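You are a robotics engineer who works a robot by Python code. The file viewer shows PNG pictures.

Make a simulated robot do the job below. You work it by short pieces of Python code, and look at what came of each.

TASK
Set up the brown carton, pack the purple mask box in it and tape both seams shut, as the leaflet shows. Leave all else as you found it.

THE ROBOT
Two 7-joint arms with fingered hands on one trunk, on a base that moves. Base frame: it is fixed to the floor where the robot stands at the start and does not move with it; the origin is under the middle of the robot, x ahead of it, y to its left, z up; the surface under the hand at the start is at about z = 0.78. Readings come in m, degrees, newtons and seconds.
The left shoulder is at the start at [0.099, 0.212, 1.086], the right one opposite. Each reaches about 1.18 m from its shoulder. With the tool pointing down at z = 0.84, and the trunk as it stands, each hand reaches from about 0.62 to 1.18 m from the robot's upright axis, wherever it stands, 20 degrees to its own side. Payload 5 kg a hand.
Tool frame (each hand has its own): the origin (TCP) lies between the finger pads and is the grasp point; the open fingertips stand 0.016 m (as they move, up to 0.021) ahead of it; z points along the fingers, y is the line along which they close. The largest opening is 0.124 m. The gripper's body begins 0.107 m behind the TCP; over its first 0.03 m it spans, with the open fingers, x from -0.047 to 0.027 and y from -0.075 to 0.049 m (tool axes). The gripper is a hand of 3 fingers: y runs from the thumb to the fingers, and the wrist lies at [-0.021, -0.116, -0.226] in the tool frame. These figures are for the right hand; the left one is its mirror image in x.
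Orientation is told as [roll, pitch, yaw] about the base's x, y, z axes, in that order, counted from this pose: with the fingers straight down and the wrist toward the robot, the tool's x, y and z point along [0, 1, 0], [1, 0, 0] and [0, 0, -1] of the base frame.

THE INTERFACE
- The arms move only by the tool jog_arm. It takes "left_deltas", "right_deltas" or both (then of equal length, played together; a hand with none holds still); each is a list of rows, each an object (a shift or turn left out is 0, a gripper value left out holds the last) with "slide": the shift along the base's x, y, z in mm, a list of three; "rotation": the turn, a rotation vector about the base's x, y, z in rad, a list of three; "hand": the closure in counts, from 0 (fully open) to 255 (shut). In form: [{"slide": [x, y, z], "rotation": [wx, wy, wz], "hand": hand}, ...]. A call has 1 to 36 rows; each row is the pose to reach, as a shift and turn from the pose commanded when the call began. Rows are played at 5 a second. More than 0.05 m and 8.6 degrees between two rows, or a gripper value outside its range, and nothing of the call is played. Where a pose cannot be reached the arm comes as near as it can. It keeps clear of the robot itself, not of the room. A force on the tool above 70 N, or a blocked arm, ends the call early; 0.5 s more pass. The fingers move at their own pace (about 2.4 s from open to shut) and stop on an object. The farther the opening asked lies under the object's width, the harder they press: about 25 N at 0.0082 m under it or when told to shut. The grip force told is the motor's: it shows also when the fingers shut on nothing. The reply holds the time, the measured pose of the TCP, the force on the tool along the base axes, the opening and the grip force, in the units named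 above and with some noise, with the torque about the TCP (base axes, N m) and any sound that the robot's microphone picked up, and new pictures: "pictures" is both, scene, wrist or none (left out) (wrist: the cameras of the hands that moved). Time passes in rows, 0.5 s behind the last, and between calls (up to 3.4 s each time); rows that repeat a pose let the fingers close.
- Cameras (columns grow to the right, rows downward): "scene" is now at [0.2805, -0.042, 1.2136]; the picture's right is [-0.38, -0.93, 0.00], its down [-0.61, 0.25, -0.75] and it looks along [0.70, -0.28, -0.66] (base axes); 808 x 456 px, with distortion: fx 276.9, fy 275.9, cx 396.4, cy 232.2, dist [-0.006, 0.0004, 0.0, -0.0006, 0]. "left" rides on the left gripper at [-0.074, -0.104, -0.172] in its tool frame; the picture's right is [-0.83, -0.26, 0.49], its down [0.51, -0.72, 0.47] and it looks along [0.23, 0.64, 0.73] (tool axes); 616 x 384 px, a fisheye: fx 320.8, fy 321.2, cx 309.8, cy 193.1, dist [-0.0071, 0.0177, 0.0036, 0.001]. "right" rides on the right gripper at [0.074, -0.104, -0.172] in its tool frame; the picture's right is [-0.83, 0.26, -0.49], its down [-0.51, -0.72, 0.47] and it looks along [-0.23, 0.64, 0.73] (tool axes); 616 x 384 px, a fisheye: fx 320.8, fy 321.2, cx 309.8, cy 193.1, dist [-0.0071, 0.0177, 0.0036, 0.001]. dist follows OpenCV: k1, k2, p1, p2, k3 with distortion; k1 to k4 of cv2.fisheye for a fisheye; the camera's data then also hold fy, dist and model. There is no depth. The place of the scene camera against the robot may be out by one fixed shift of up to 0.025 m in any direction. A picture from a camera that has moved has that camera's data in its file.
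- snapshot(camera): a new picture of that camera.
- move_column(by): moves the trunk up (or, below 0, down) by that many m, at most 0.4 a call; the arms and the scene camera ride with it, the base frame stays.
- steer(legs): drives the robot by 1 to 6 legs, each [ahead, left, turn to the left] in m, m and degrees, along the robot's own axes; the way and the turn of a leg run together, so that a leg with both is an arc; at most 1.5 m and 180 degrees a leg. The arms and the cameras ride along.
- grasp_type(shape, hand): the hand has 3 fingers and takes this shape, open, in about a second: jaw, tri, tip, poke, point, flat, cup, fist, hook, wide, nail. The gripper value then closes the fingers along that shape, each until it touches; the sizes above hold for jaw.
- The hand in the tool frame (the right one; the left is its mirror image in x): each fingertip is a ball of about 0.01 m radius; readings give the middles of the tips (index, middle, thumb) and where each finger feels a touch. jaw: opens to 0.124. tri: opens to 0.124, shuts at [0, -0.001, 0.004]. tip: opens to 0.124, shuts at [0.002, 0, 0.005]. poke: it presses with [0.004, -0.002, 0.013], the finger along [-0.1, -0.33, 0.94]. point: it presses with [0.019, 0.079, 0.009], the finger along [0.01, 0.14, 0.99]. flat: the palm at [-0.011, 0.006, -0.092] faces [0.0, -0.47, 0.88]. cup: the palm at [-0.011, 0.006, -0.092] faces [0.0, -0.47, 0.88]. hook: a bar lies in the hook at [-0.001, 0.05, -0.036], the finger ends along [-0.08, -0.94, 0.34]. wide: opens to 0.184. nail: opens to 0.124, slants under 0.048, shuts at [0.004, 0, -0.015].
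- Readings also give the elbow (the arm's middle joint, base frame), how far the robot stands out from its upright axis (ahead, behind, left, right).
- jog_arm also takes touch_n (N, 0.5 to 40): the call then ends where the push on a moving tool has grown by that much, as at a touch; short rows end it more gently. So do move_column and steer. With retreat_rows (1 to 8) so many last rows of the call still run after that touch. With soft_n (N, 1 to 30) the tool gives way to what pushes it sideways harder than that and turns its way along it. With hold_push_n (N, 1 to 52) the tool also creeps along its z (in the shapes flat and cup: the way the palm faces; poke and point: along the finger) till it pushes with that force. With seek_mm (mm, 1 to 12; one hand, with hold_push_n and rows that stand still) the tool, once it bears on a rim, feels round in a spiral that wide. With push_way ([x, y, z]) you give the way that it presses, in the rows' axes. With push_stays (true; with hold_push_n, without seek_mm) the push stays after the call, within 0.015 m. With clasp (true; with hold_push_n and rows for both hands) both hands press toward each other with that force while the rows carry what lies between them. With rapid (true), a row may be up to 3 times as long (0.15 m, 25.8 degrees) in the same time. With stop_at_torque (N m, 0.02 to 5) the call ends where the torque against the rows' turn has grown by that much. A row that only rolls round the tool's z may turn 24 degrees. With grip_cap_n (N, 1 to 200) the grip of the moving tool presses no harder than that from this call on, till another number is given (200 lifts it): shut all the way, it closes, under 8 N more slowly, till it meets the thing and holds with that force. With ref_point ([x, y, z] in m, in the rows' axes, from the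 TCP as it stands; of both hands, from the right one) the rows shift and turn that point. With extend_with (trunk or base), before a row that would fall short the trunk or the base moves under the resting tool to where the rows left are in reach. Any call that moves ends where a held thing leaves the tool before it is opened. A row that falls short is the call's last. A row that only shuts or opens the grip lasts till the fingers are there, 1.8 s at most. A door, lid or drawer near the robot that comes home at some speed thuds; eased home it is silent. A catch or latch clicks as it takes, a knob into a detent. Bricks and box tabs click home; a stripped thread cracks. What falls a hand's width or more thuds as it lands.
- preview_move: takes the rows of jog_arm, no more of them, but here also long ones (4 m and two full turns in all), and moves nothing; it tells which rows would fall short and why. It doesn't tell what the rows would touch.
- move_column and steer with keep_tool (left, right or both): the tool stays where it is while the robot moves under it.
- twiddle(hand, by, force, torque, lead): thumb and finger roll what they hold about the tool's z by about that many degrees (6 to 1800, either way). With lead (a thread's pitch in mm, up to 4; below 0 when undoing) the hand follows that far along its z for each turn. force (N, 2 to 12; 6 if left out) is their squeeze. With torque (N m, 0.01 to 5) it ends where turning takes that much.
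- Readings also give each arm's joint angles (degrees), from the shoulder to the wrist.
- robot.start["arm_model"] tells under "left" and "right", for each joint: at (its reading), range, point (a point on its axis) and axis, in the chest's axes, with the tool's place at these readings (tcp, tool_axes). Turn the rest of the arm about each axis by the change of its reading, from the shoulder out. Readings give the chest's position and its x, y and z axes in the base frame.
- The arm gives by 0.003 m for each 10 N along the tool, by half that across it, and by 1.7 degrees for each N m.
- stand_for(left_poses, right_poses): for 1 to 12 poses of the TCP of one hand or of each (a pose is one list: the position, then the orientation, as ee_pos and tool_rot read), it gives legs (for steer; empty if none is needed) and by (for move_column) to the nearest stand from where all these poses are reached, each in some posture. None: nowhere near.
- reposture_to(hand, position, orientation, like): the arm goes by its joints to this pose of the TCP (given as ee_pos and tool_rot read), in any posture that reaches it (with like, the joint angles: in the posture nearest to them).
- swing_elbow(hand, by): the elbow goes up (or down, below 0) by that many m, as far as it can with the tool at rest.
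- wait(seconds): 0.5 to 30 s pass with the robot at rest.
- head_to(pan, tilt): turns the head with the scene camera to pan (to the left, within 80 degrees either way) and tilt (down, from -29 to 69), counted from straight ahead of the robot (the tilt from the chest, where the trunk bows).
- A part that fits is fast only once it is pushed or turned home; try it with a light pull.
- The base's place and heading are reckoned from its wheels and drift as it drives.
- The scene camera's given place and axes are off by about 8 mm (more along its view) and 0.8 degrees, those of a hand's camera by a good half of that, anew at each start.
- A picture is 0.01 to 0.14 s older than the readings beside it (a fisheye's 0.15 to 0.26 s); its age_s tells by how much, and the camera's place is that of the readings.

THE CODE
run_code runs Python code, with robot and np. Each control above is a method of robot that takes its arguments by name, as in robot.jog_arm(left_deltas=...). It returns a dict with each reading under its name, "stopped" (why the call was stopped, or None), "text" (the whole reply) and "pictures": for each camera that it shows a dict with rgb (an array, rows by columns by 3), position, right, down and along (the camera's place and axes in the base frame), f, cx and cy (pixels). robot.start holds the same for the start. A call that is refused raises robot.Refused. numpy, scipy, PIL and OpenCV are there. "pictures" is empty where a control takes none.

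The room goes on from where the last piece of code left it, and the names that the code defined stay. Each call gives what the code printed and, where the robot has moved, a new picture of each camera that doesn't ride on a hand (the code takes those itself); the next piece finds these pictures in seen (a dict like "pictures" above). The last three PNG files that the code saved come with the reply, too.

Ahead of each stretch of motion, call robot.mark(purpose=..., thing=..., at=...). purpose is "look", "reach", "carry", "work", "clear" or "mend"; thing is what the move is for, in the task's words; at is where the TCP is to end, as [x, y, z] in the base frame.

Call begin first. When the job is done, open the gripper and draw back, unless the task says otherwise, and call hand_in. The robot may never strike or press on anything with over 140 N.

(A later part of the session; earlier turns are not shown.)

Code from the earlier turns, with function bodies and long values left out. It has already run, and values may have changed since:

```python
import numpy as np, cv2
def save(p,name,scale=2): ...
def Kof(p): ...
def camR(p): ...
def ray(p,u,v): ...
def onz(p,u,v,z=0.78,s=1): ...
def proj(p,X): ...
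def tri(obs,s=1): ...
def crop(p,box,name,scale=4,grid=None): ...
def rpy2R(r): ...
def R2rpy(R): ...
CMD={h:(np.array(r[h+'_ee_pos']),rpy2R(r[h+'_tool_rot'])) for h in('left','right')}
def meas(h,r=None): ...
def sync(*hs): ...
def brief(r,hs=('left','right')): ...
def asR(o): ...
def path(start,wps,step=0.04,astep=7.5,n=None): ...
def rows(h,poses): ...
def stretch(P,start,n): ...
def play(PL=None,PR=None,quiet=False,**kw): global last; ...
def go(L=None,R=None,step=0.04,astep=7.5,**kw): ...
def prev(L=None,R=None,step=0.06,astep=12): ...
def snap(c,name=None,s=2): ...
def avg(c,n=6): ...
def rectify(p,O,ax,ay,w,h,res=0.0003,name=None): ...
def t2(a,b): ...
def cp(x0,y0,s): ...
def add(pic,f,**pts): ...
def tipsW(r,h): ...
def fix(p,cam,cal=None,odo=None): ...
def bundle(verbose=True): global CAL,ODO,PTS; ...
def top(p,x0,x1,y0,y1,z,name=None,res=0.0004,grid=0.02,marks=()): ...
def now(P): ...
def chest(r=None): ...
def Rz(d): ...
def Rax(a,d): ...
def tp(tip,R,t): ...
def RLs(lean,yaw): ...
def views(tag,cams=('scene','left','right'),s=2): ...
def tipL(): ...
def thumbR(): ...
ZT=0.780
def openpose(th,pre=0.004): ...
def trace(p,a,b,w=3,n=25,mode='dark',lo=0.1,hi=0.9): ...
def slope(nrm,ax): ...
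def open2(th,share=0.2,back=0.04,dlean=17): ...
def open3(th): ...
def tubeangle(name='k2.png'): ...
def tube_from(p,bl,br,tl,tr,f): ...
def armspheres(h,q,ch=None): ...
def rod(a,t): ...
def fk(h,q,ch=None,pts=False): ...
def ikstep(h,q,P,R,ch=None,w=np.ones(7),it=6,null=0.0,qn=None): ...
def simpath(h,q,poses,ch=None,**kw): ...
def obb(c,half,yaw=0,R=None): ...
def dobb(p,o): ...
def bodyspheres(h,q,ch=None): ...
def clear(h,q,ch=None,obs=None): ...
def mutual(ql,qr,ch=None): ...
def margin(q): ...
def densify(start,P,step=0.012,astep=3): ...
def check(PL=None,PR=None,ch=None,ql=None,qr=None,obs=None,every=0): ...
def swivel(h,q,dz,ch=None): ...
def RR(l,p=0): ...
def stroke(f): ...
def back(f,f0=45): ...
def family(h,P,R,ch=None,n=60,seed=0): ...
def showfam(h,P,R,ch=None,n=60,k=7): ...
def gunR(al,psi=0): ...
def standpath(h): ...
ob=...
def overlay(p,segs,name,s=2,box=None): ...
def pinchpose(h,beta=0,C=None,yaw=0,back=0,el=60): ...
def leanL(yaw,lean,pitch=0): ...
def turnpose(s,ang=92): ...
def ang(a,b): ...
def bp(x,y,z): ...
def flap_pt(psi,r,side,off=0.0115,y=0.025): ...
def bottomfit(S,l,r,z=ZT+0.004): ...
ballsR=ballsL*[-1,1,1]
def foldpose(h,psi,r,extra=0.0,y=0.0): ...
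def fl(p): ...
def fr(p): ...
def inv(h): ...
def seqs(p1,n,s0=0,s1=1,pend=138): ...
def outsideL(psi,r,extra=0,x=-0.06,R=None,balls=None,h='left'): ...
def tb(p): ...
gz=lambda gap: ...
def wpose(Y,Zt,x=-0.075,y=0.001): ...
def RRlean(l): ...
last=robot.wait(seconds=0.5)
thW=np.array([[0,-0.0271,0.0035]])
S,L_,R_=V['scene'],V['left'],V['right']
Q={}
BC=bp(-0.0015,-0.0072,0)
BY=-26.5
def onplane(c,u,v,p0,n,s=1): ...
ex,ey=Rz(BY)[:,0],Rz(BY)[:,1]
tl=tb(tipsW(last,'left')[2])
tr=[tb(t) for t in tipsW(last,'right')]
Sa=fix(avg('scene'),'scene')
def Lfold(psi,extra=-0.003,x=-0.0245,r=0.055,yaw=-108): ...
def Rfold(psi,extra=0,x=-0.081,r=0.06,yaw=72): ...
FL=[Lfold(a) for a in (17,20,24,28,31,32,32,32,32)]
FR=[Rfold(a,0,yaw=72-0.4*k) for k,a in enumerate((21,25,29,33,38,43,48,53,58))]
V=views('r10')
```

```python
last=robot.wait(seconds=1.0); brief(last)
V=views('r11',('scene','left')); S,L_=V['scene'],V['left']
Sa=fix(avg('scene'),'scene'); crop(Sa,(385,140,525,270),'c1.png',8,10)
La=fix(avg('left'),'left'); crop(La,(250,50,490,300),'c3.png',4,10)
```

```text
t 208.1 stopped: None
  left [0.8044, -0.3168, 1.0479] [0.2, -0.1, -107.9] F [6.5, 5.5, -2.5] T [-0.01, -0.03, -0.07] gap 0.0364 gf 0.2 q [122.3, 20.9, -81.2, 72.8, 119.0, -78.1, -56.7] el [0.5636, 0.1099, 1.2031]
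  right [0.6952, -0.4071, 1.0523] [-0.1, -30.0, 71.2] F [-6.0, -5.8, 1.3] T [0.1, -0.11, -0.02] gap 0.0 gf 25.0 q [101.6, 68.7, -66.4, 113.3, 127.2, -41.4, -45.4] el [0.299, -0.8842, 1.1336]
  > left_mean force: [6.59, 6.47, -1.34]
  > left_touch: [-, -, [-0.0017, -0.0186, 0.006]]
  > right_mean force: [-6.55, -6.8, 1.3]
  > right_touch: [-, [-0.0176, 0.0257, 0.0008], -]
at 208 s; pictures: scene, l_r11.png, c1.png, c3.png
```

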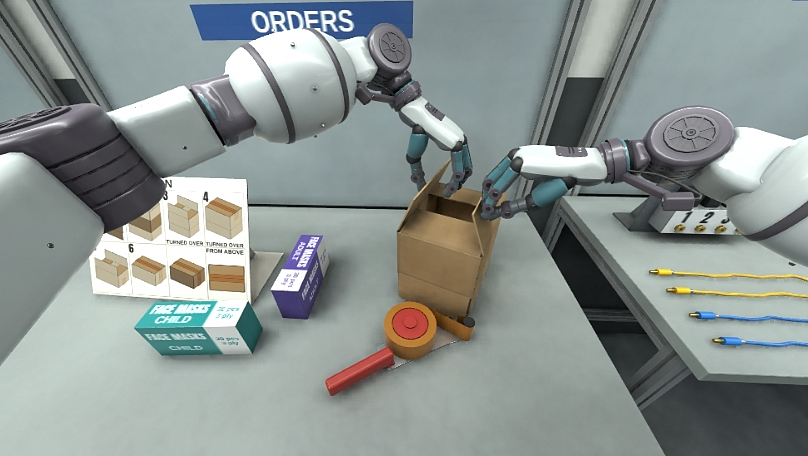

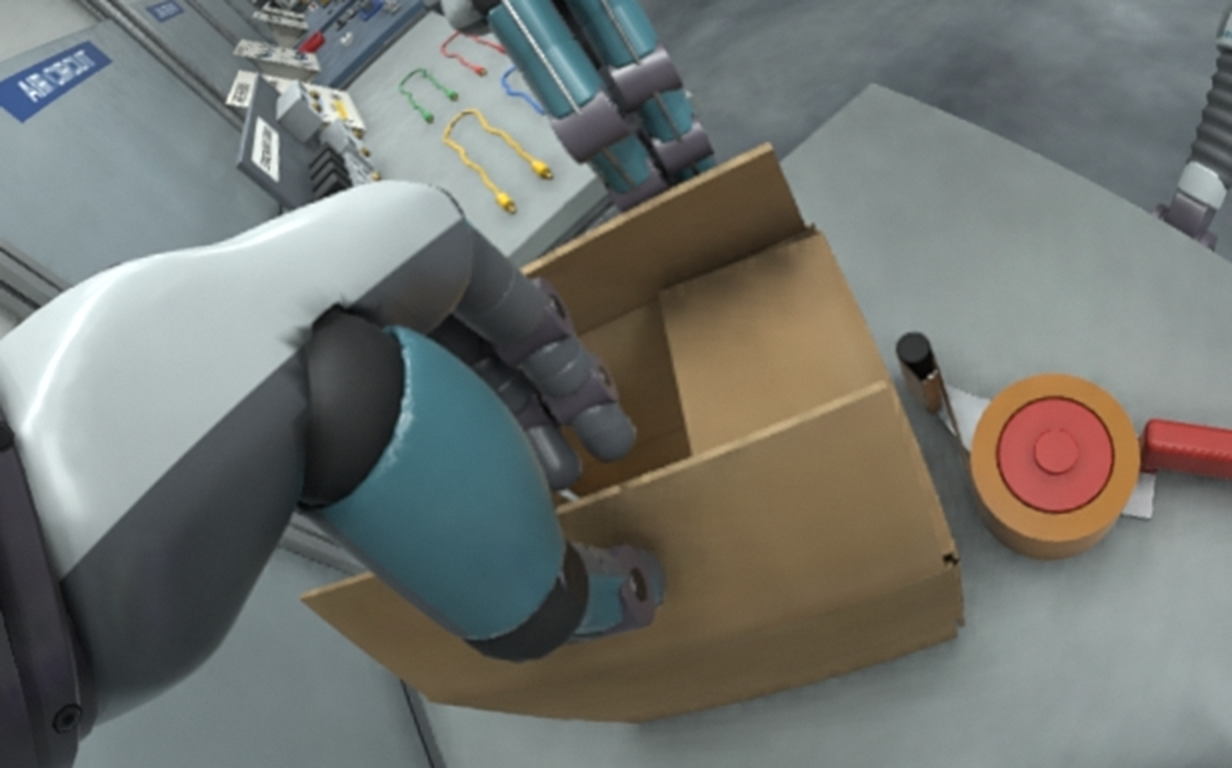

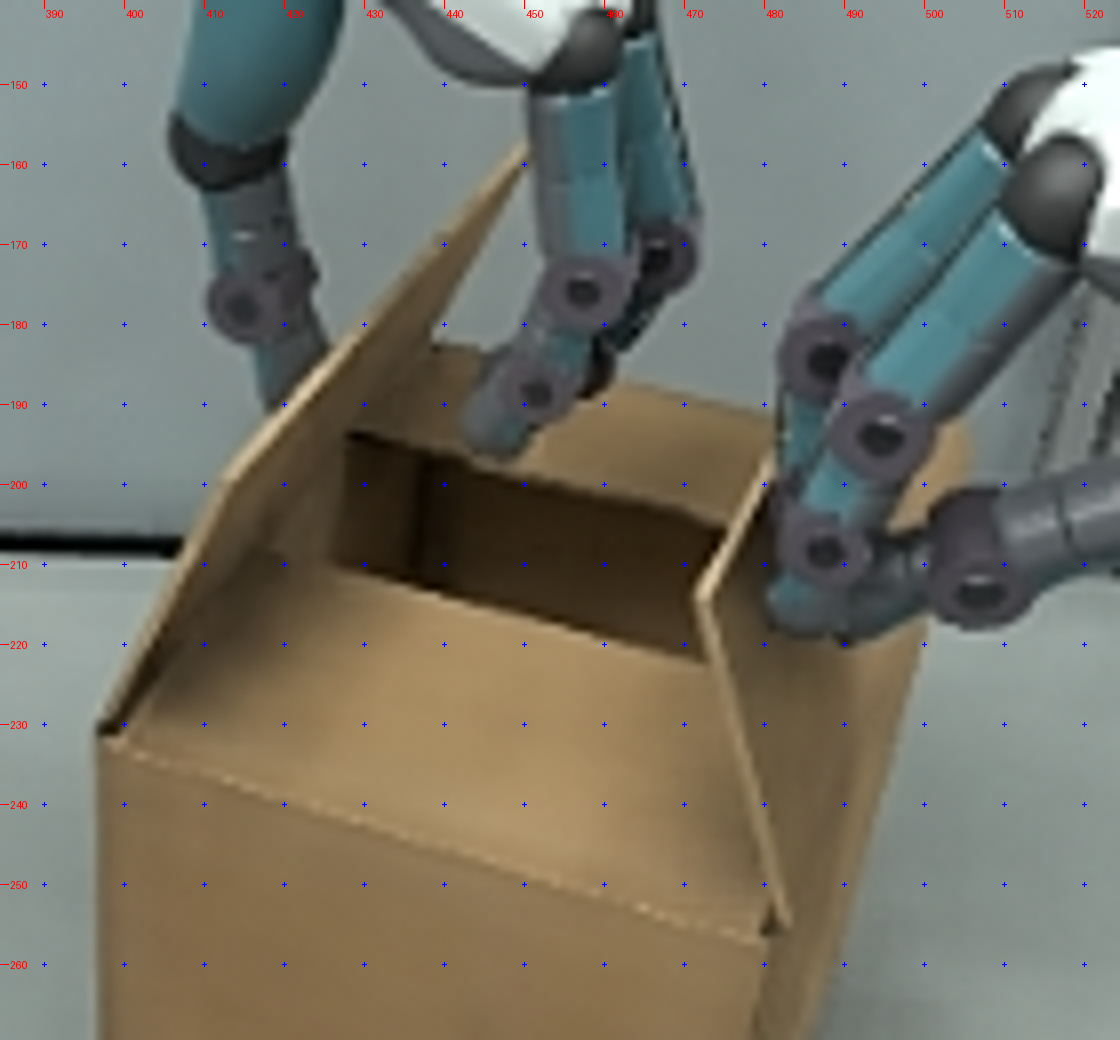

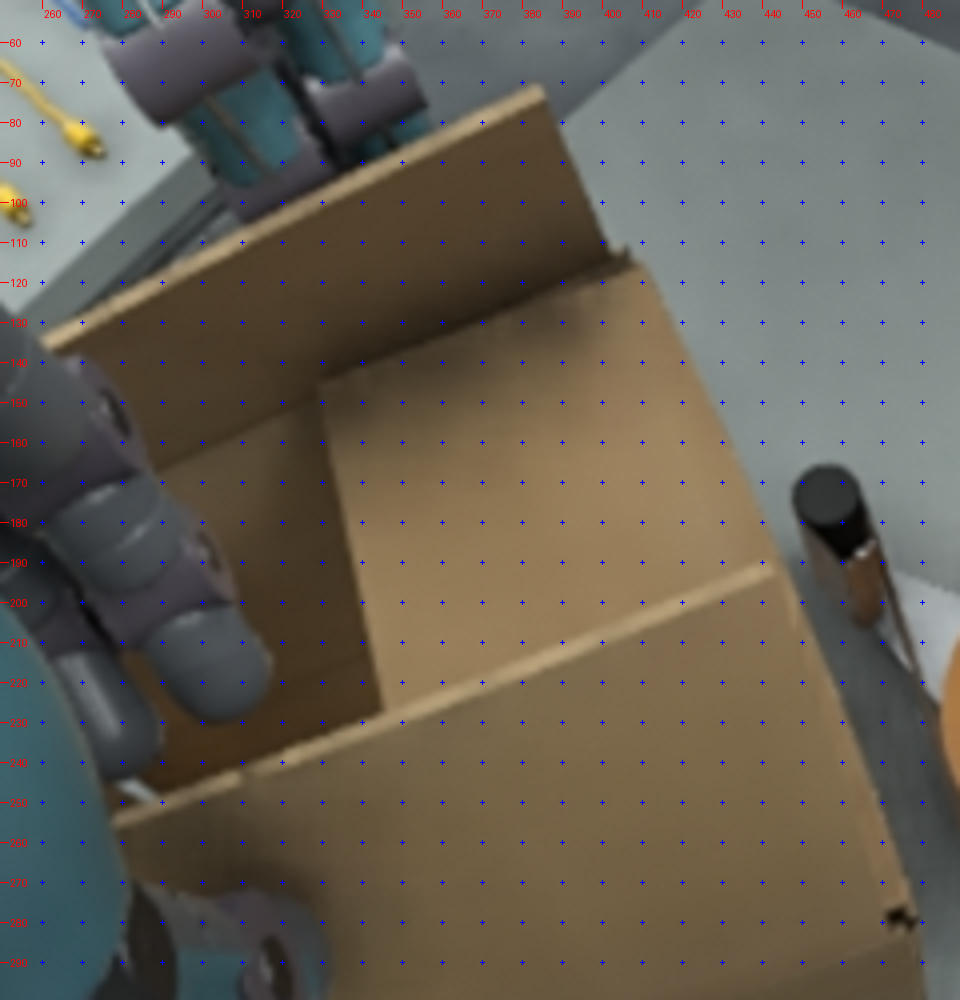

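```python
S,L_=V['scene'],V['left']
c1=cp(385,140,8); c3=cp(250,50,4)
for nm,o in dict(NLtop=[(Sa,*c1(230,485)),(La,*c3(772,570))],NRtop=[(Sa,*c1(703,600)),(La,*c3(541,91))],NRh=[(Sa,*c1(782,935)),(La,*c3(637,258))],NLh=[(Sa,*c1(100,738)),(La,*c3(905,925))]).items():
    p,e=tri(o); Q[nm]=p; print(nm,tb(p).round(4),e)
print('FLh',tb(onz(L_,430,702,0.9875,2)),'FLtop',tb(onz(L_,301,598,1.068,2)))
print(tb(CMD['left'][0]),tb(Lfold(18)[0]),tb(CMD['right'][0]),tb(Rfold(26,yaw=71)[0]))
```

```text
NLtop [-0.116   0.058   0.0812] [0.0013, 0.0013]
NRtop [-0.1183 -0.0514  0.0821] [0.0012, 0.0012]
NRh [-0.1238 -0.0827  0.0015] [0.0001, 0.0001]
NLh [-0.1192  0.0892 -0.0003] [0.0022, 0.0022]
FLh [0.1197 0.0847 0.003 ] FLtop [0.1148 0.0534 0.0835]
[-0.0211  0.0506  0.0622] [-0.0205  0.0493  0.0614] [-0.0795 -0.0803  0.0677] [-0.081  -0.0784  0.0668]
at 208 s; pictures: none, as the robot has not moved
```

```python
BC=bp(-0.001,0.001,0); BY=-27.5
FL=[Lfold(a,-0.002) for a in np.linspace(21,32,10)]
FR=[Rfold(a,0,x=-0.079,yaw=71-0.2*k) for k,a in enumerate(np.linspace(27,41,10))]
r=play(FL+[FL[-1]]*3,FR+[FR[-1]]*3,touch_n=12)
V=views('r12',('scene','left'))
```

```text
t 210.3 stopped: stopped in row 8 (right hand): the force on the tool changed by as much as was asked; the commanded pose now lies on the row's line, as far along as the tool got
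  left [0.8077, -0.3157, 1.0483] [0.2, 0.6, -108.4] F [11.5, 9.0, -0.8] T [0.05, -0.06, -0.17] gap 0.0347 gf 0.1 q [122.2, 20.3, -80.9, 71.9, 118.5, -79.0, -57.1] el [0.5646, 0.1031, 1.2036]
  right [0.6971, -0.3964, 1.0529] [0.3, -29.3, 69.4] F [-8.1, -9.1, 2.8] T [0.08, -0.08, -0.01] gap 0.0 gf 25.1 q [102.6, 67.9, -67.2, 114.0, 123.5, -40.3, -40.8] el [0.3077, -0.881, 1.1365]
  > left_touch: [-, -, [-0.0009, -0.019, 0.0072]]
  > right_touch: [-, [-0.0175, 0.0249, 0.0013], -]
  > left joints allow a turn about the tool's z of: [100.0, -230.0]
  > right joints allow a turn about the tool's z of: [170.0, -160.0]
  > stopped in row 8 (right hand): the force on the tool changed by as much as was asked; the commanded pose now lies on the row's line, as far along as the tool got
at 211 s; pictures: scene, s_r12.png, l_r12.png
```

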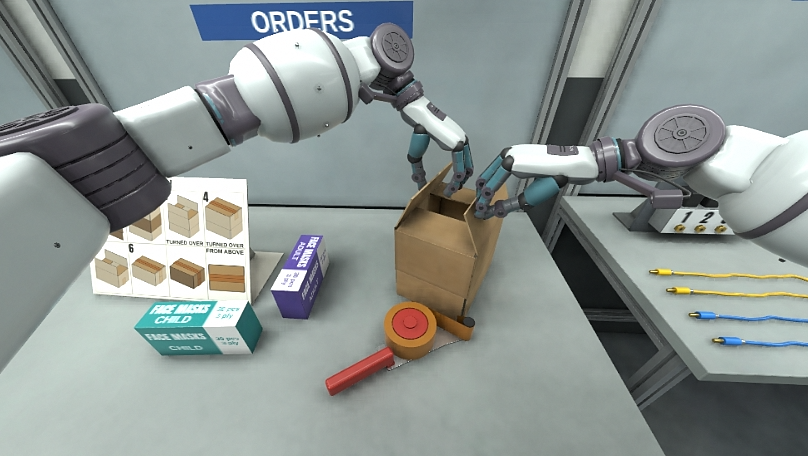

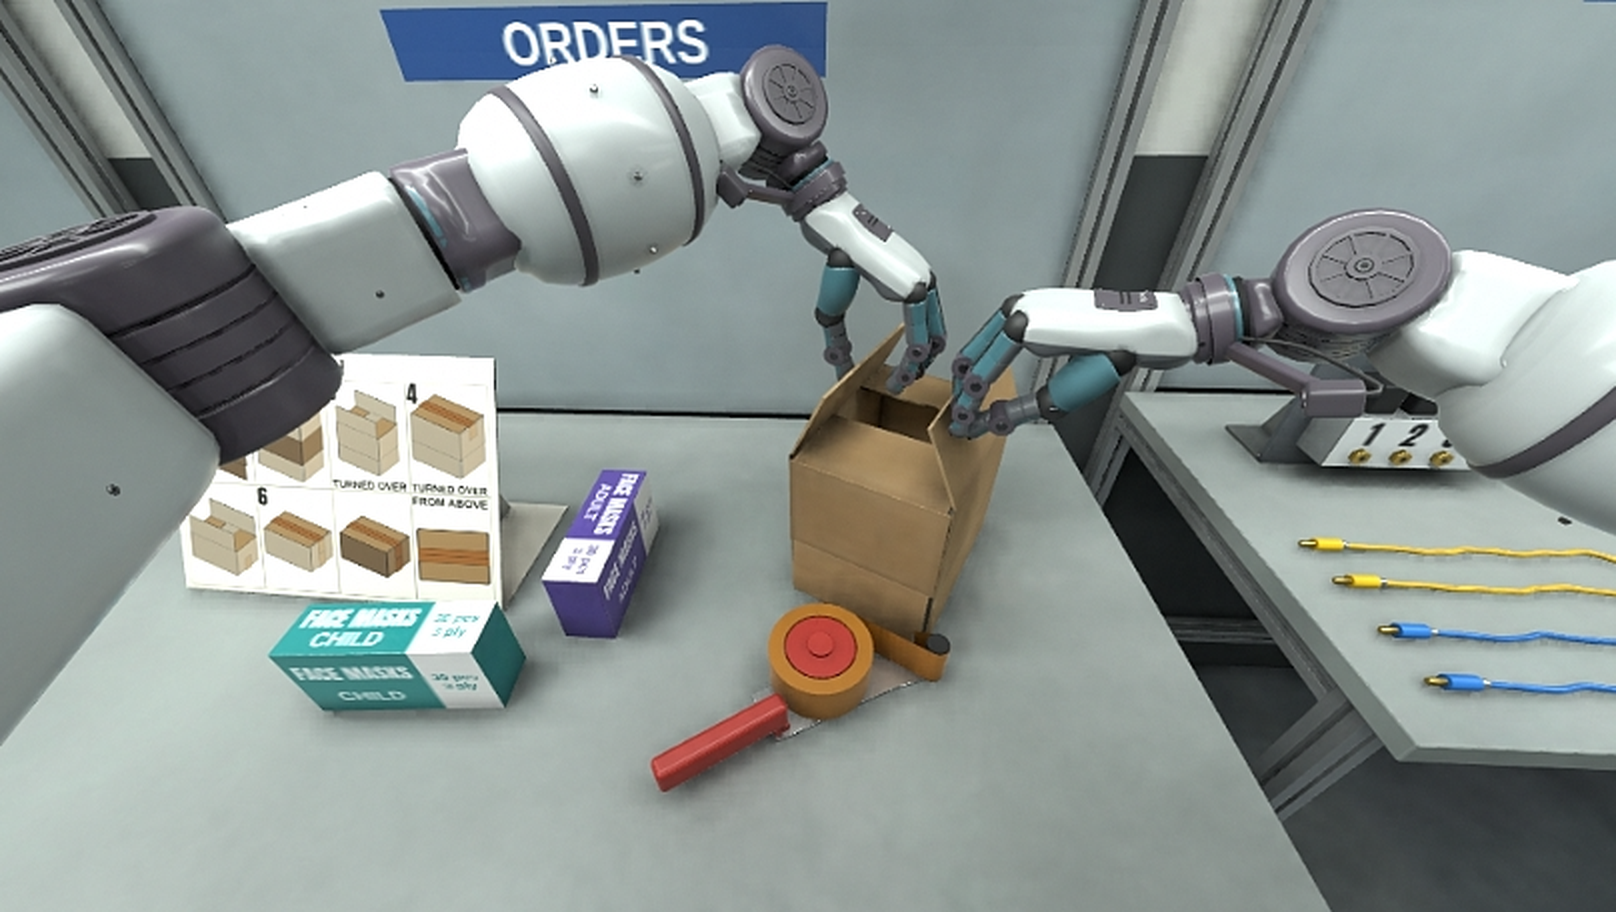

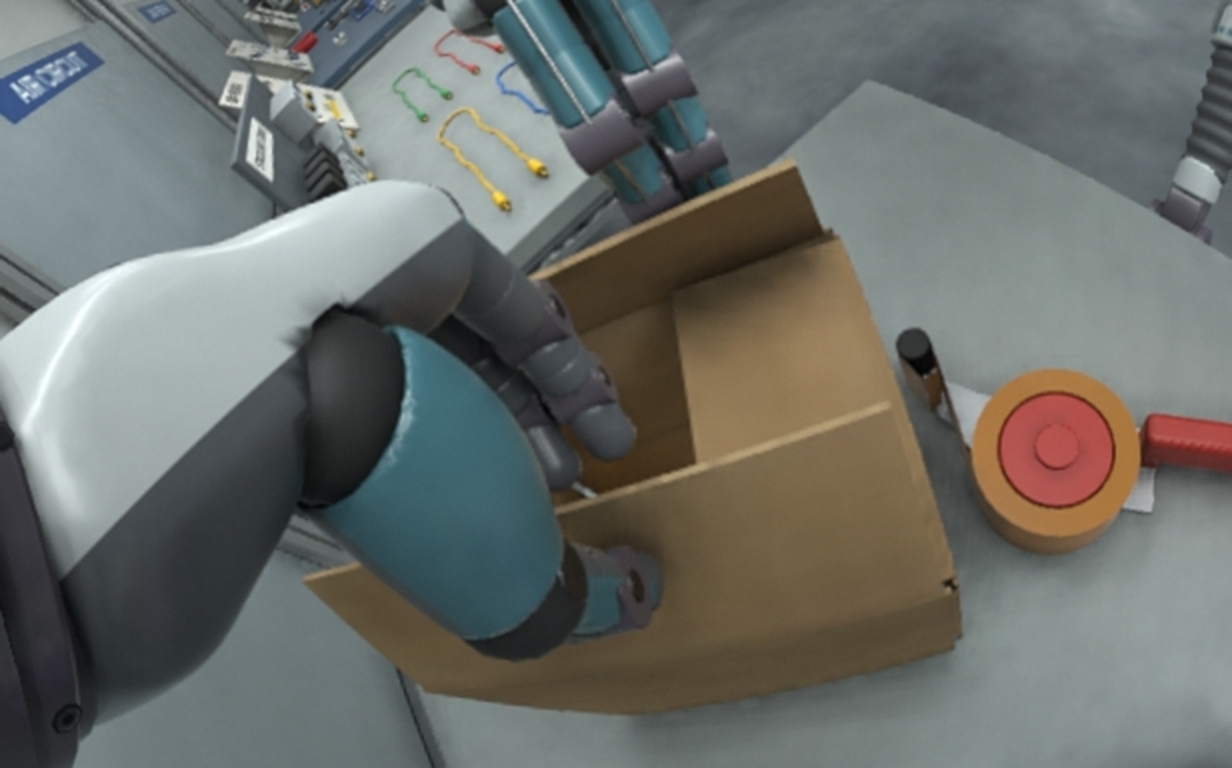

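```python
S,L_=V['scene'],V['left']
def fitbox(Q,names):
    loc=dict(NLh=(-0.121,0.0865),NRh=(-0.121,-0.0865),FLh=(0.121,0.0865),FRh=(0.121,-0.0865))
    a=np.array([loc[n] for n in names]); b=np.array([Q[n][:2] for n in names]); ac,bc=a.mean(0),b.mean(0)
    H=(a-ac).T@(b-bc); th=np.arctan2(H[0,1]-H[1,0],H[0,0]+H[1,1]); R2=np.array([[np.cos(th),-np.sin(th)],[np.sin(th),np.cos(th)]])
    c=bc-R2@ac; return c,np.degrees(th),((a@R2.T+c)-b).round(4)
for nm,o in dict(NLtop=[(S,817,396),(L_,887,405)],NRtop=[(S,932,428),(L_,793,162)],NRh=[(S,951,516),(L_,836,233)],NLh=[(S,791,458),(L_,954,584)]).items():
    p,e=tri(o,2); Q[nm]=p; print(nm,tb(p).round(4),e)
Q['FLh']=onz(L_,422,688,0.9875,2)
c,th,res=fitbox(Q,['NLh','NRh','FLh']); print(c,th,res)
BC=np.array([c[0],c[1],0.9845]); BY=th
print(tb(Q['NLtop']),tb(Q['NRtop']),[tb(t).round(4) for t in tipsW(last,'left')],[tb(t).round(4) for t in tipsW(last,'right')])
# release, left turns along the seam, right goes out for the flat hand
RL0=rpy2R([0,0,BY]); RFl=rpy2R([0,-18,BY+90])
pL,RL1=CMD['left']; pR,RR1=CMD['right']; ey=Rz(BY)[:,1]
l1=pL+ey*0.008; l2=pL+ey*0.014+[0,0,0.012]; l3=l2+[0,0,0.04]
PL=[(l1,RL1,None),(l2,RL1,None),(l2+[0,0,0.02],RL1,None),(l3,RL1,None)]+path((l3,RL1),[(bp(0,0.02,0.125),RL0,145)])
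tipF=np.array([0,0.13,-0.025])
rt=bp(0,-0.10,0.115)-RFl@tipF
PR=[(pR-ey*0.008,RR1,None),(pR-ey*0.02,RR1,None),(pR-ey*0.04,RR1,None)]+path((pR-ey*0.04,RR1),[(rt,RFl,None,len(PL)-3)])
print(len(PL),len(PR),tb(rt)); o=check(PL,PR,obs=ob)
o2=check(path(PL[-1][:2],[(bp(0,0.02,0.012),RL0)]),path(PR[-1][:2],[(bp(0,-0.05,0.095)-RFl@tipF,RFl),(bp(0,-0.017,0.015)-RFl@tipF,RFl)]),ql=o['left'][-1],qr=o['right'][-1],obs=ob)
print([j['range'] for j in robot.start['arm_model']['right']['joints']] if 'joints' in robot.start['arm_model']['right'] else robot.start['arm_model']['right'].keys())
```

```text
NLtop [-0.1128  0.0641  0.0834] [0.004, 0.004]
NRtop [-0.1181 -0.0427  0.0803] [0.0, 0.0]
NRh [-0.1274 -0.0759  0.0002] [0.0014, 0.0014]
NLh [-0.1145  0.0939  0.001 ] [0.0014, 0.0014]
[ 0.8015 -0.3694] -31.855077579562426 [[ 0.0007  0.0012]
 [-0.0007 -0.0011]
 [ 0.0001 -0.    ]]
[-0.117   0.0556  0.0834] [-0.1142 -0.0513  0.0803] [array([-0.0245,  0.0203,  0.0588]), array([-0.0021,  0.0256,  0.0586]), array([-0.0284,  0.0741,  0.0613])] [array([-0.0824, -0.0691,  0.0684]), array([-0.0595, -0.0727,  0.0668]), array([-0.0722, -0.0787,  0.0671])]
15 15 [-0.     -0.2159  0.0511]
left n 15 err 0.0000@3 clear 0.189 f21-leaf@0 margin (29, 1) @ 14 qend [141.  23. -98.  93.  83. -60.  44.] elbow [0.53 0.13 1.34]
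right n 15 err 0.0000@1 clear 0.291 palm2-roll@0 margin (28, 4) @ 2 qend [104.  80. -68. 112. 119. -48. -36.] elbow [ 0.22 -0.92  1.17]
mutual 0.095 palm2 palm2
left n 3 err 0.0000@2 clear 0.256 f21-leaf@2 margin (31, 1) @ 0 qend [ 134.   23. -103.   96.   74.  -54.   50.] elbow [0.55 0.13 1.28]
right n 5 err 0.0000@4 clear 0.202 palm2-roll@4 margin (32, 4) @ 0 qend [ 99.  70. -73. 110. 109. -39. -33.] elbow [ 0.29 -0.89  1.13]
mutual 0.116 palm2 palm2
dict_keys(['at', 'range', 'point', 'axis', 'slides', 'tcp', 'tool_axes'])
at 211 s; pictures: none, as the robot has not moved
```

```python
robot.mark(purpose="mend",thing="brown carton's bottom flaps",at=[float(x) for x in bp(0,0.02,0.012)])
r=play(PL,PR)
last=robot.grasp_type(shape='flat',hand='right'); brief(last,('right',)); print(last['right_fingertips'],last['left_fingertips'])
V=views('r13')
```

```text
t 214.9 stopped: None
  left [0.8076, -0.3584, 1.109] [-0.5, -0.8, -31.3] F [0.0, -0.6, -0.7] T [-0.01, -0.02, 0.0] gap 0.0762 gf 0.1 q [140.3, 23.2, -98.3, 94.4, 81.9, -59.5, 46.2] el [0.5349, 0.1271, 1.3329]
  right [0.6896, -0.5528, 1.0329] [0.3, -17.9, 57.7] F [0.5, 0.2, 0.3] T [-0.01, -0.02, 0.04] gap 0.0 gf 25.1 q [103.4, 79.5, -67.4, 112.1, 118.2, -48.2, -35.8] el [0.2218, -0.9174, 1.1643]
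  > left joints allow a turn about the tool's z of: [130.0, -160.0]
  > right joints allow a turn about the tool's z of: [180.0, -160.0]
t 215.8 stopped: None
  right [0.6888, -0.5526, 1.0338] [0.2, -17.9, 57.8] F [0.2, -0.3, 1.0] T [0.03, 0.02, -0.01] gap 0.1191 gf 0.1 q [103.4, 79.5, -67.4, 112.2, 118.1, -48.2, -35.8] el [0.2218, -0.9174, 1.1643]
[[0.0163, 0.1168, -0.0288], [-0.016, 0.127, -0.0199], [0.056, 0.0664, -0.056]] [[-0.0087, 0.0486, 0.0047], [0.0149, 0.0489, 0.0048], [0.0, -0.0496, 0.0028]]
at 216 s; pictures: scene, s_r13.png, l_r13.png, r_r13.png
```

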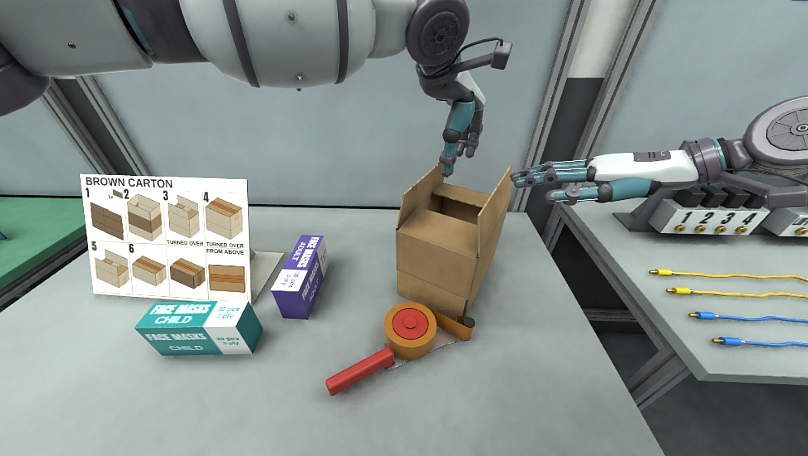

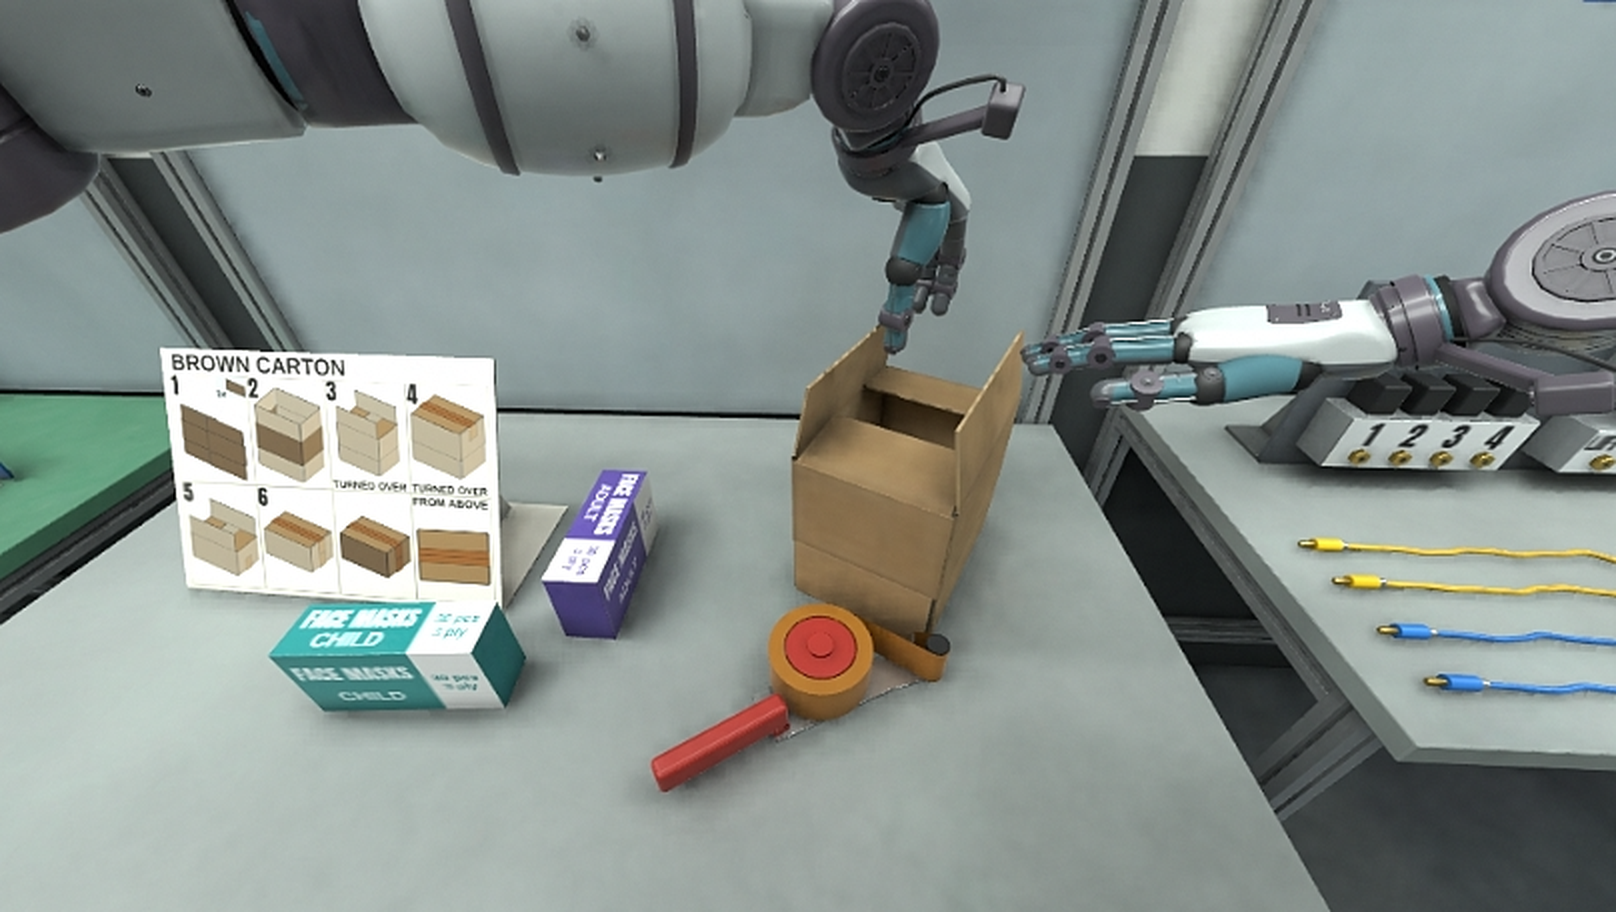

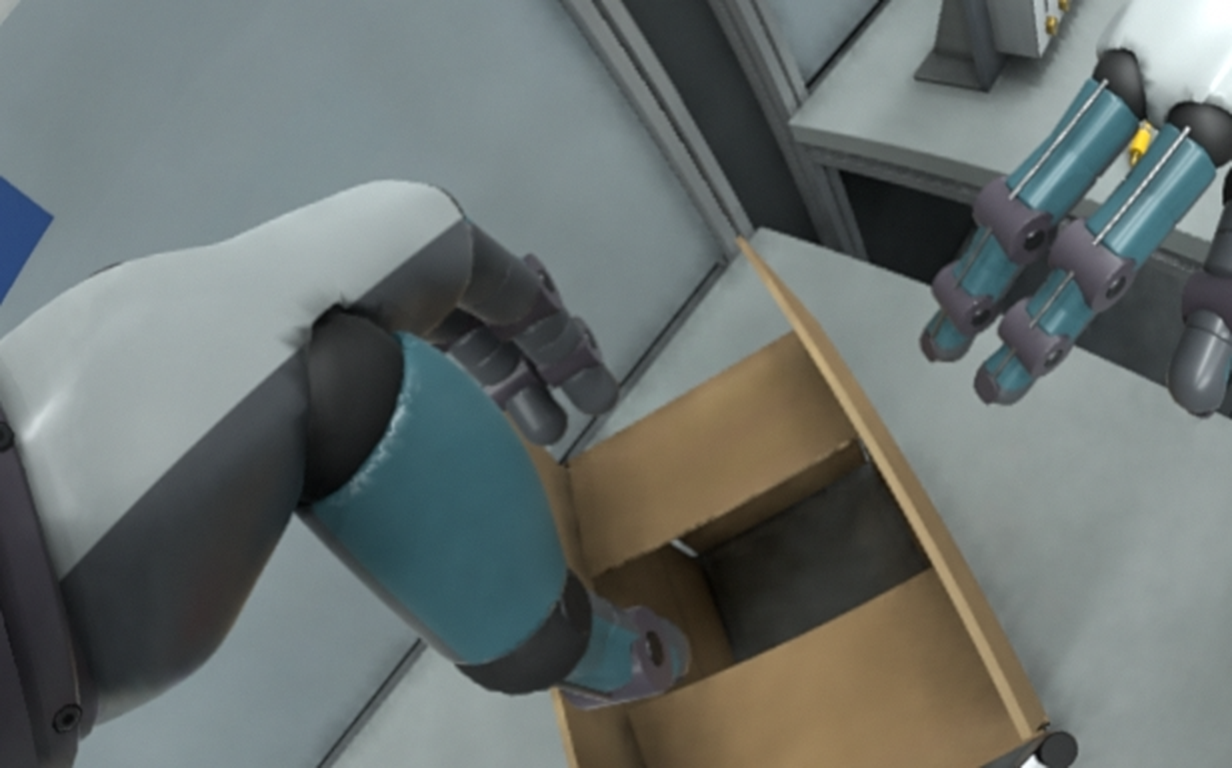

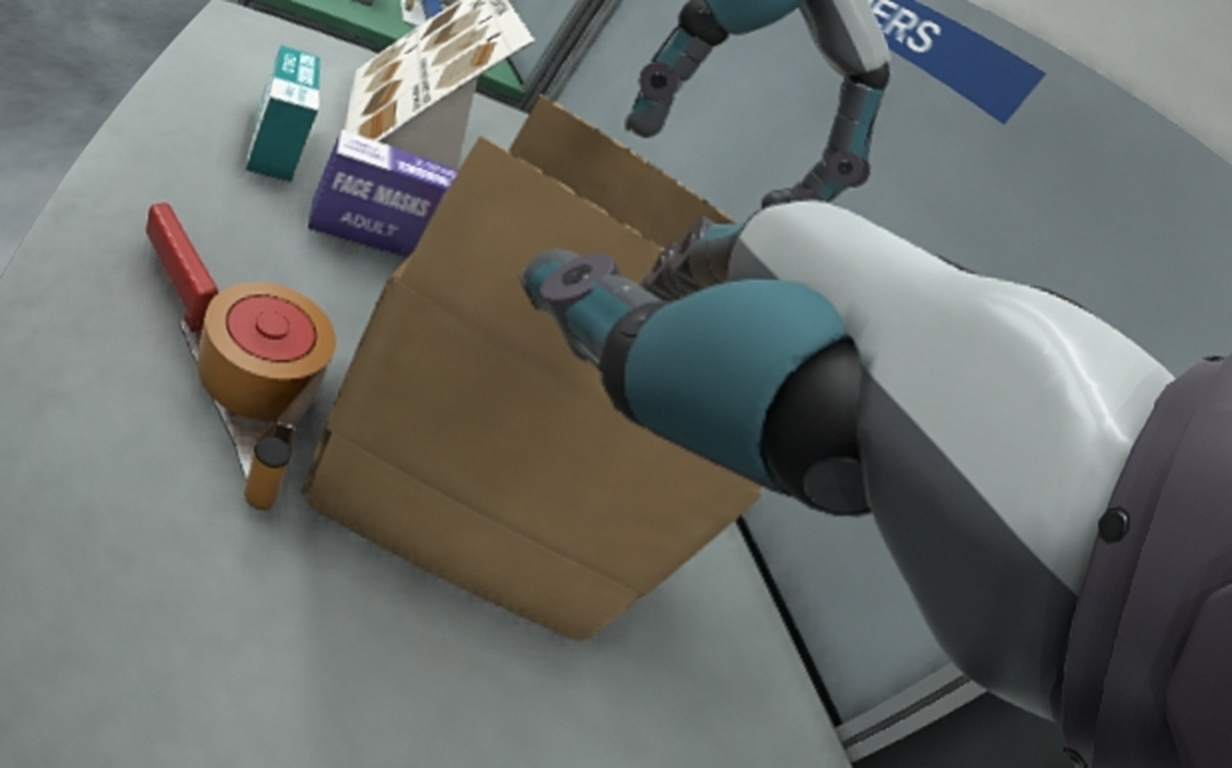

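```python
S,L_,R_=V['scene'],V['left'],V['right']
for nm,o in dict(NLtop=[(S,807,389),(R_,543,95)],NRtop=[(S,957,428),(R_,481,138)],FRtop=[(S,1020,334),(L_,740,238)],NRh=[(S,955,515),(L_,1046,728),(R_,389,277)],FRb=[(R_,586,639),(S,982,510)]).items():
    p,e=tri(o,2); Q[nm]=p; print(nm,tb(p).round(4),e)
Q['NLh']=onz(S,793,458,0.986,2); Q['FRh']=onz(R_,761,492,0.986,2); Q['FLh']=onz(L_,567,463,0.986,2)
for n in ('NLh','FRh','FLh'): print(n,tb(Q[n]).round(4))
print(fitbox(Q,['NLh','NRh','FLh','FRh']))
print([tb(t).round(4) for t in tipsW(last,'right')],[tb(t).round(4) for t in tipsW(last,'left')])
```

```text
NLtop [-0.1169  0.0706  0.0884] [0.0027, 0.0027]
NRtop [-0.1163 -0.0725  0.089 ] [0.0003, 0.0003]
FRtop [ 0.1218 -0.0715  0.0808] [0.0016, 0.0016]
NRh [-0.1222 -0.0877  0.0033] [0.0, 0.0008, 0.0008]
FRb [ 0.1247 -0.0825 -0.1933] [0.0062, 0.0062]
NLh [-0.1208  0.0844  0.0015]
FRh [ 0.1263 -0.0809  0.0015]
FLh [0.1201 0.0811 0.0015]
(array([ 0.8018, -0.3705]), np.float64(-31.314881451748633), array([[-0.    ,  0.0002],
       [ 0.0021, -0.0022],
       [ 0.0038,  0.0044],
       [-0.0058, -0.0025]]))
[array([-0.0146, -0.1127,  0.1127]), array([ 0.0178, -0.1004,  0.1072]), array([-0.0545, -0.1688,  0.1232])] [array([0.0491, 0.0053, 0.1213]), array([0.0493, 0.0289, 0.121 ]), array([-0.0492,  0.0136,  0.1216])]
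at 216 s; pictures: none, as the robot has not moved
```

```python
BC=np.array([0.8015,-0.3703,0.9845]); BY=-31.6
RL0=rpy2R([0,0,BY]); mdF=np.array([-0.016,0.129,-0.0225])
def Rflat(psi,past=0.016,pre=0.007,lean=26,x=0.0):
    R=rpy2R([0,-lean,BY+90]); a=np.radians(psi); t=np.radians(28-lean)
    tip=bp(x+0.016,-0.085+0.086*np.sin(a)+past*np.cos(t),0.003+0.086*np.cos(a)+0.0095-pre-past*np.sin(t))
    return (tip-R@mdF,R,None)
PL=path(CMD['left'],[(bp(0,0.026,0.07),RL0),(bp(0,0.026,0.03),RL0),(bp(0,0.026,0.010),RL0,None,2)],0.03)
PR=path(CMD['right'],[Rflat(9,0.012,-0.018)[:2]+(None,3),Rflat(9,0.016,-0.004)[:2]+(None,2)])
PR2=[Rflat(9,pre=0.002),Rflat(10,pre=0.006)]+[Rflat(a,past=np.interp(a,[45,62],[0.016,0.011]),pre=np.interp(a,[30,62],[0.008,0.005]),lean=np.interp(a,[35,62],[26,22])) for a in np.arange(14,63,4)]
n=max(len(PL),len(PR)); PLs=stretch(PL,CMD['left'],n); PRs=stretch(PR,CMD['right'],n)
o=check(PLs+[PLs[-1]]*len(PR2),PRs+PR2,obs=ob)
_=prev(PLs+[PLs[-1]]*len(PR2),PRs+PR2)
robot.mark(purpose="work",thing="brown carton's right long bottom flap",at=[float(x) for x in PR2[-1][0]])
r=play(PLs,PRs); print(r['right_fingertips'],[tb(t).round(4) for t in tipsW(last,'right')],[tb(t).round(4) for t in tipsW(last,'left')])
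V=views('r14',('scene','left'))
```

```text
left n 21 err 0.0000@0 clear 0.252 f21-leaf@5 margin (31, 1) @ 0 qend [ 134.   24. -103.   96.   74.  -54.   50.] elbow [0.55 0.13 1.28]
right n 21 err 0.0000@2 clear 0.223 palm2-roll@20 margin (32, 4) @ 0 qend [101.  69. -73. 109. 112. -37. -34.] elbow [ 0.3  -0.89  1.13]
mutual 0.099 palm2 palm2
every row is in reach
left fingertips at the last pose, as now bent (base frame): [[0.849, -0.386, 0.99], [0.861, -0.366, 0.99], [0.768, -0.328, 0.991]]
right fingertips at the last pose, as now bent (base frame): [[0.784, -0.37, 1.03], [0.818, -0.376, 1.026], [0.719, -0.398, 1.037]]
t 217.5 stopped: None
  left [0.8107, -0.3528, 0.9947] [-0.4, -0.9, -31.6] F [-0.2, -0.7, 0.1] T [0.0, 0.01, -0.02] gap 0.0764 gf 0.1 q [134.6, 23.6, -103.7, 97.0, 72.6, -53.1, 51.6] el [0.5462, 0.1328, 1.2834]
  right [0.7189, -0.5071, 1.007] [0.0, -25.7, 58.3] F [0.6, 0.6, 0.3] T [-0.01, 0.01, -0.03] gap 0.1191 gf 0.1 q [98.2, 75.8, -66.9, 111.3, 121.7, -38.2, -41.8] el [0.2457, -0.907, 1.1408]
  > left_touch: [-, [0.013, 0.0482, 0.0165], [-0.0049, -0.0577, 0.0147]]
  > left joints allow a turn about the tool's z of: [180.0, -150.0]
  > right joints allow a turn about the tool's z of: [20.0, -160.0]
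[[0.0167, 0.1196, -0.0316], [-0.0165, 0.1311, -0.0237], [0.0514, 0.0691, -0.0577]] [array([-0.0152, -0.0657,  0.1028]), array([ 0.018 , -0.052 ,  0.1007]), array([-0.05  , -0.1225,  0.1045])] [array([0.0473, 0.011 , 0.0063]), array([0.0476, 0.0346, 0.0061]), array([-0.0509,  0.0197,  0.0066])]
at 218 s; pictures: scene, s_r14.png, l_r14.png
```

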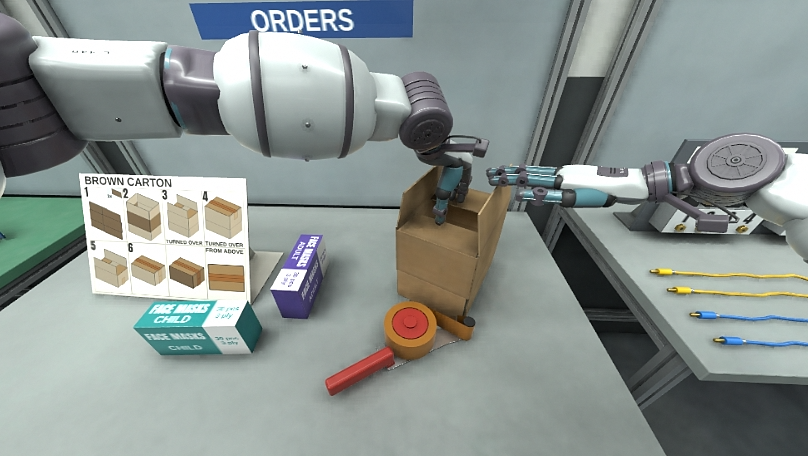

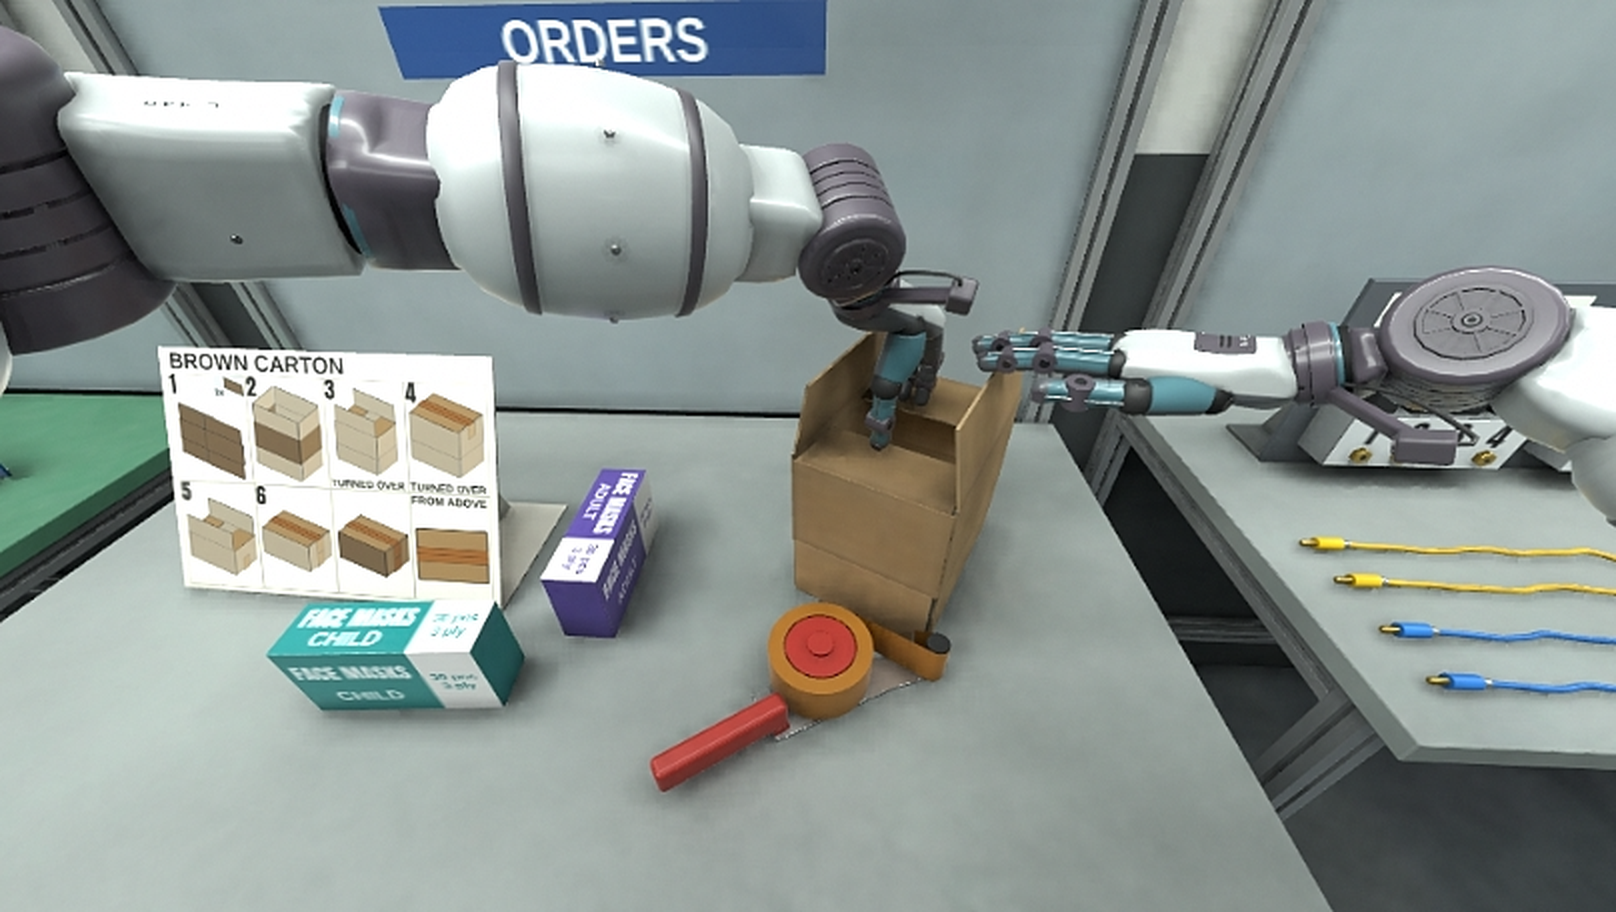

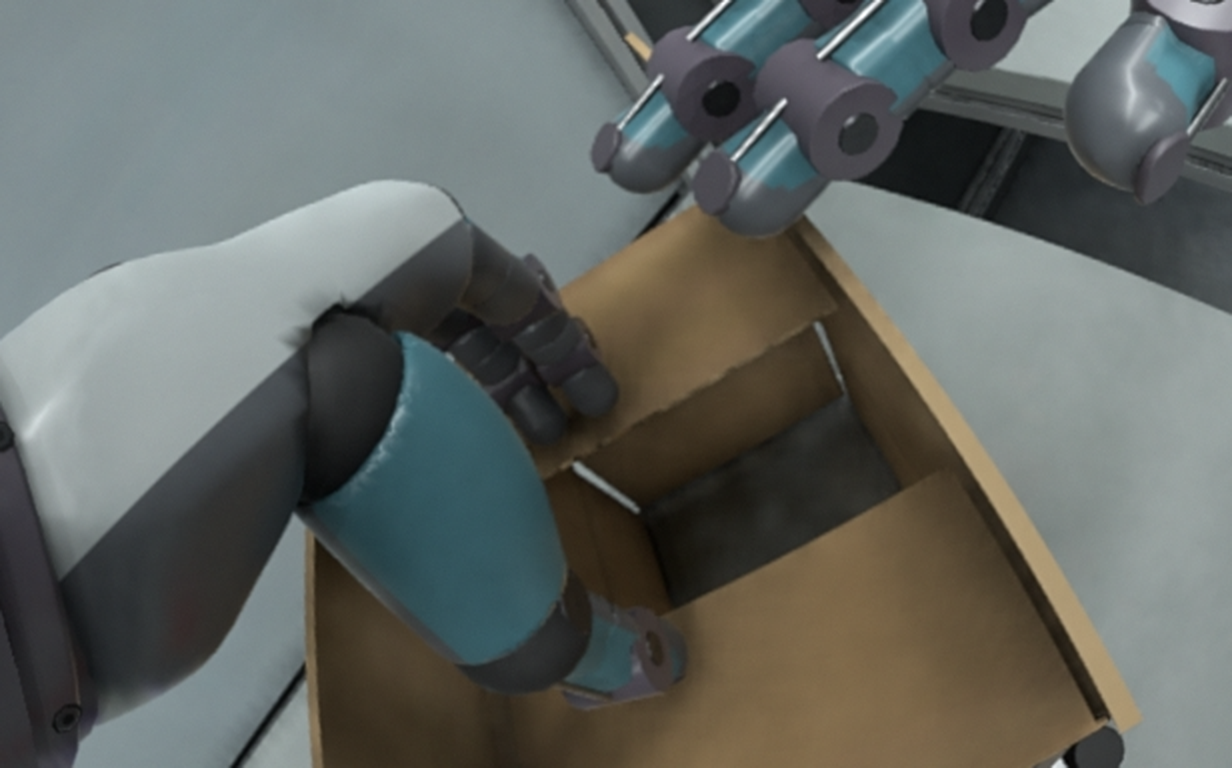

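```python
r=play(None,PR2+[PR2[-1]]*2,touch_n=16); brief(r,('left',)); print([tb(t).round(4) for t in tipsW(last,'right')])
V=views('r15')
```

```text
t 221.7 stopped: None
  right [0.7465, -0.4594, 0.9639] [-0.1, -22.5, 58.5] F [1.9, 2.0, 5.7] T [0.28, -0.17, 0.01] gap 0.1191 gf 0.0 q [99.6, 68.8, -71.5, 109.0, 111.4, -36.7, -34.2] el [0.296, -0.8849, 1.1198]
  > left_mean force: [-0.12, -0.13, 1.13]
  > left_touch: [-, [0.0189, 0.0476, 0.0163], [-0.0054, -0.0559, 0.0162]]
  > right_mean force: [0.86, 2.17, 6.17]
  > right_touch: [[0.0161, 0.0991, -0.0323], [-0.0153, 0.0987, -0.0336], -]
  > right joints allow a turn about the tool's z of: [170.0, -160.0]
t 221.7 stopped: None
  left [0.8097, -0.353, 0.9953] [-0.4, -0.9, -31.5] F [0.0, 0.3, 1.6] T [-0.02, -0.01, 0.0] gap 0.0775 gf 0.4 q [134.4, 23.5, -103.8, 97.0, 72.5, -53.1, 51.7] el [0.5472, 0.1262, 1.2847]
  > left_mean force: [-0.12, -0.13, 1.13]
  > left_touch: [-, [0.0189, 0.0476, 0.0163], [-0.0054, -0.0559, 0.0162]]
  > right_mean force: [0.86, 2.17, 6.17]
  > right_touch: [[0.0161, 0.0991, -0.0323], [-0.0153, 0.0987, -0.0336], -]
  > right joints allow a turn about the tool's z of: [170.0, -160.0]
[array([-0.0162, -0.0089,  0.0477]), array([0.0141, 0.0065, 0.0471]), array([-0.0517, -0.063 ,  0.0591])]
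at 222 s; pictures: scene, s_r15.png, l_r15.png, r_r15.png
```

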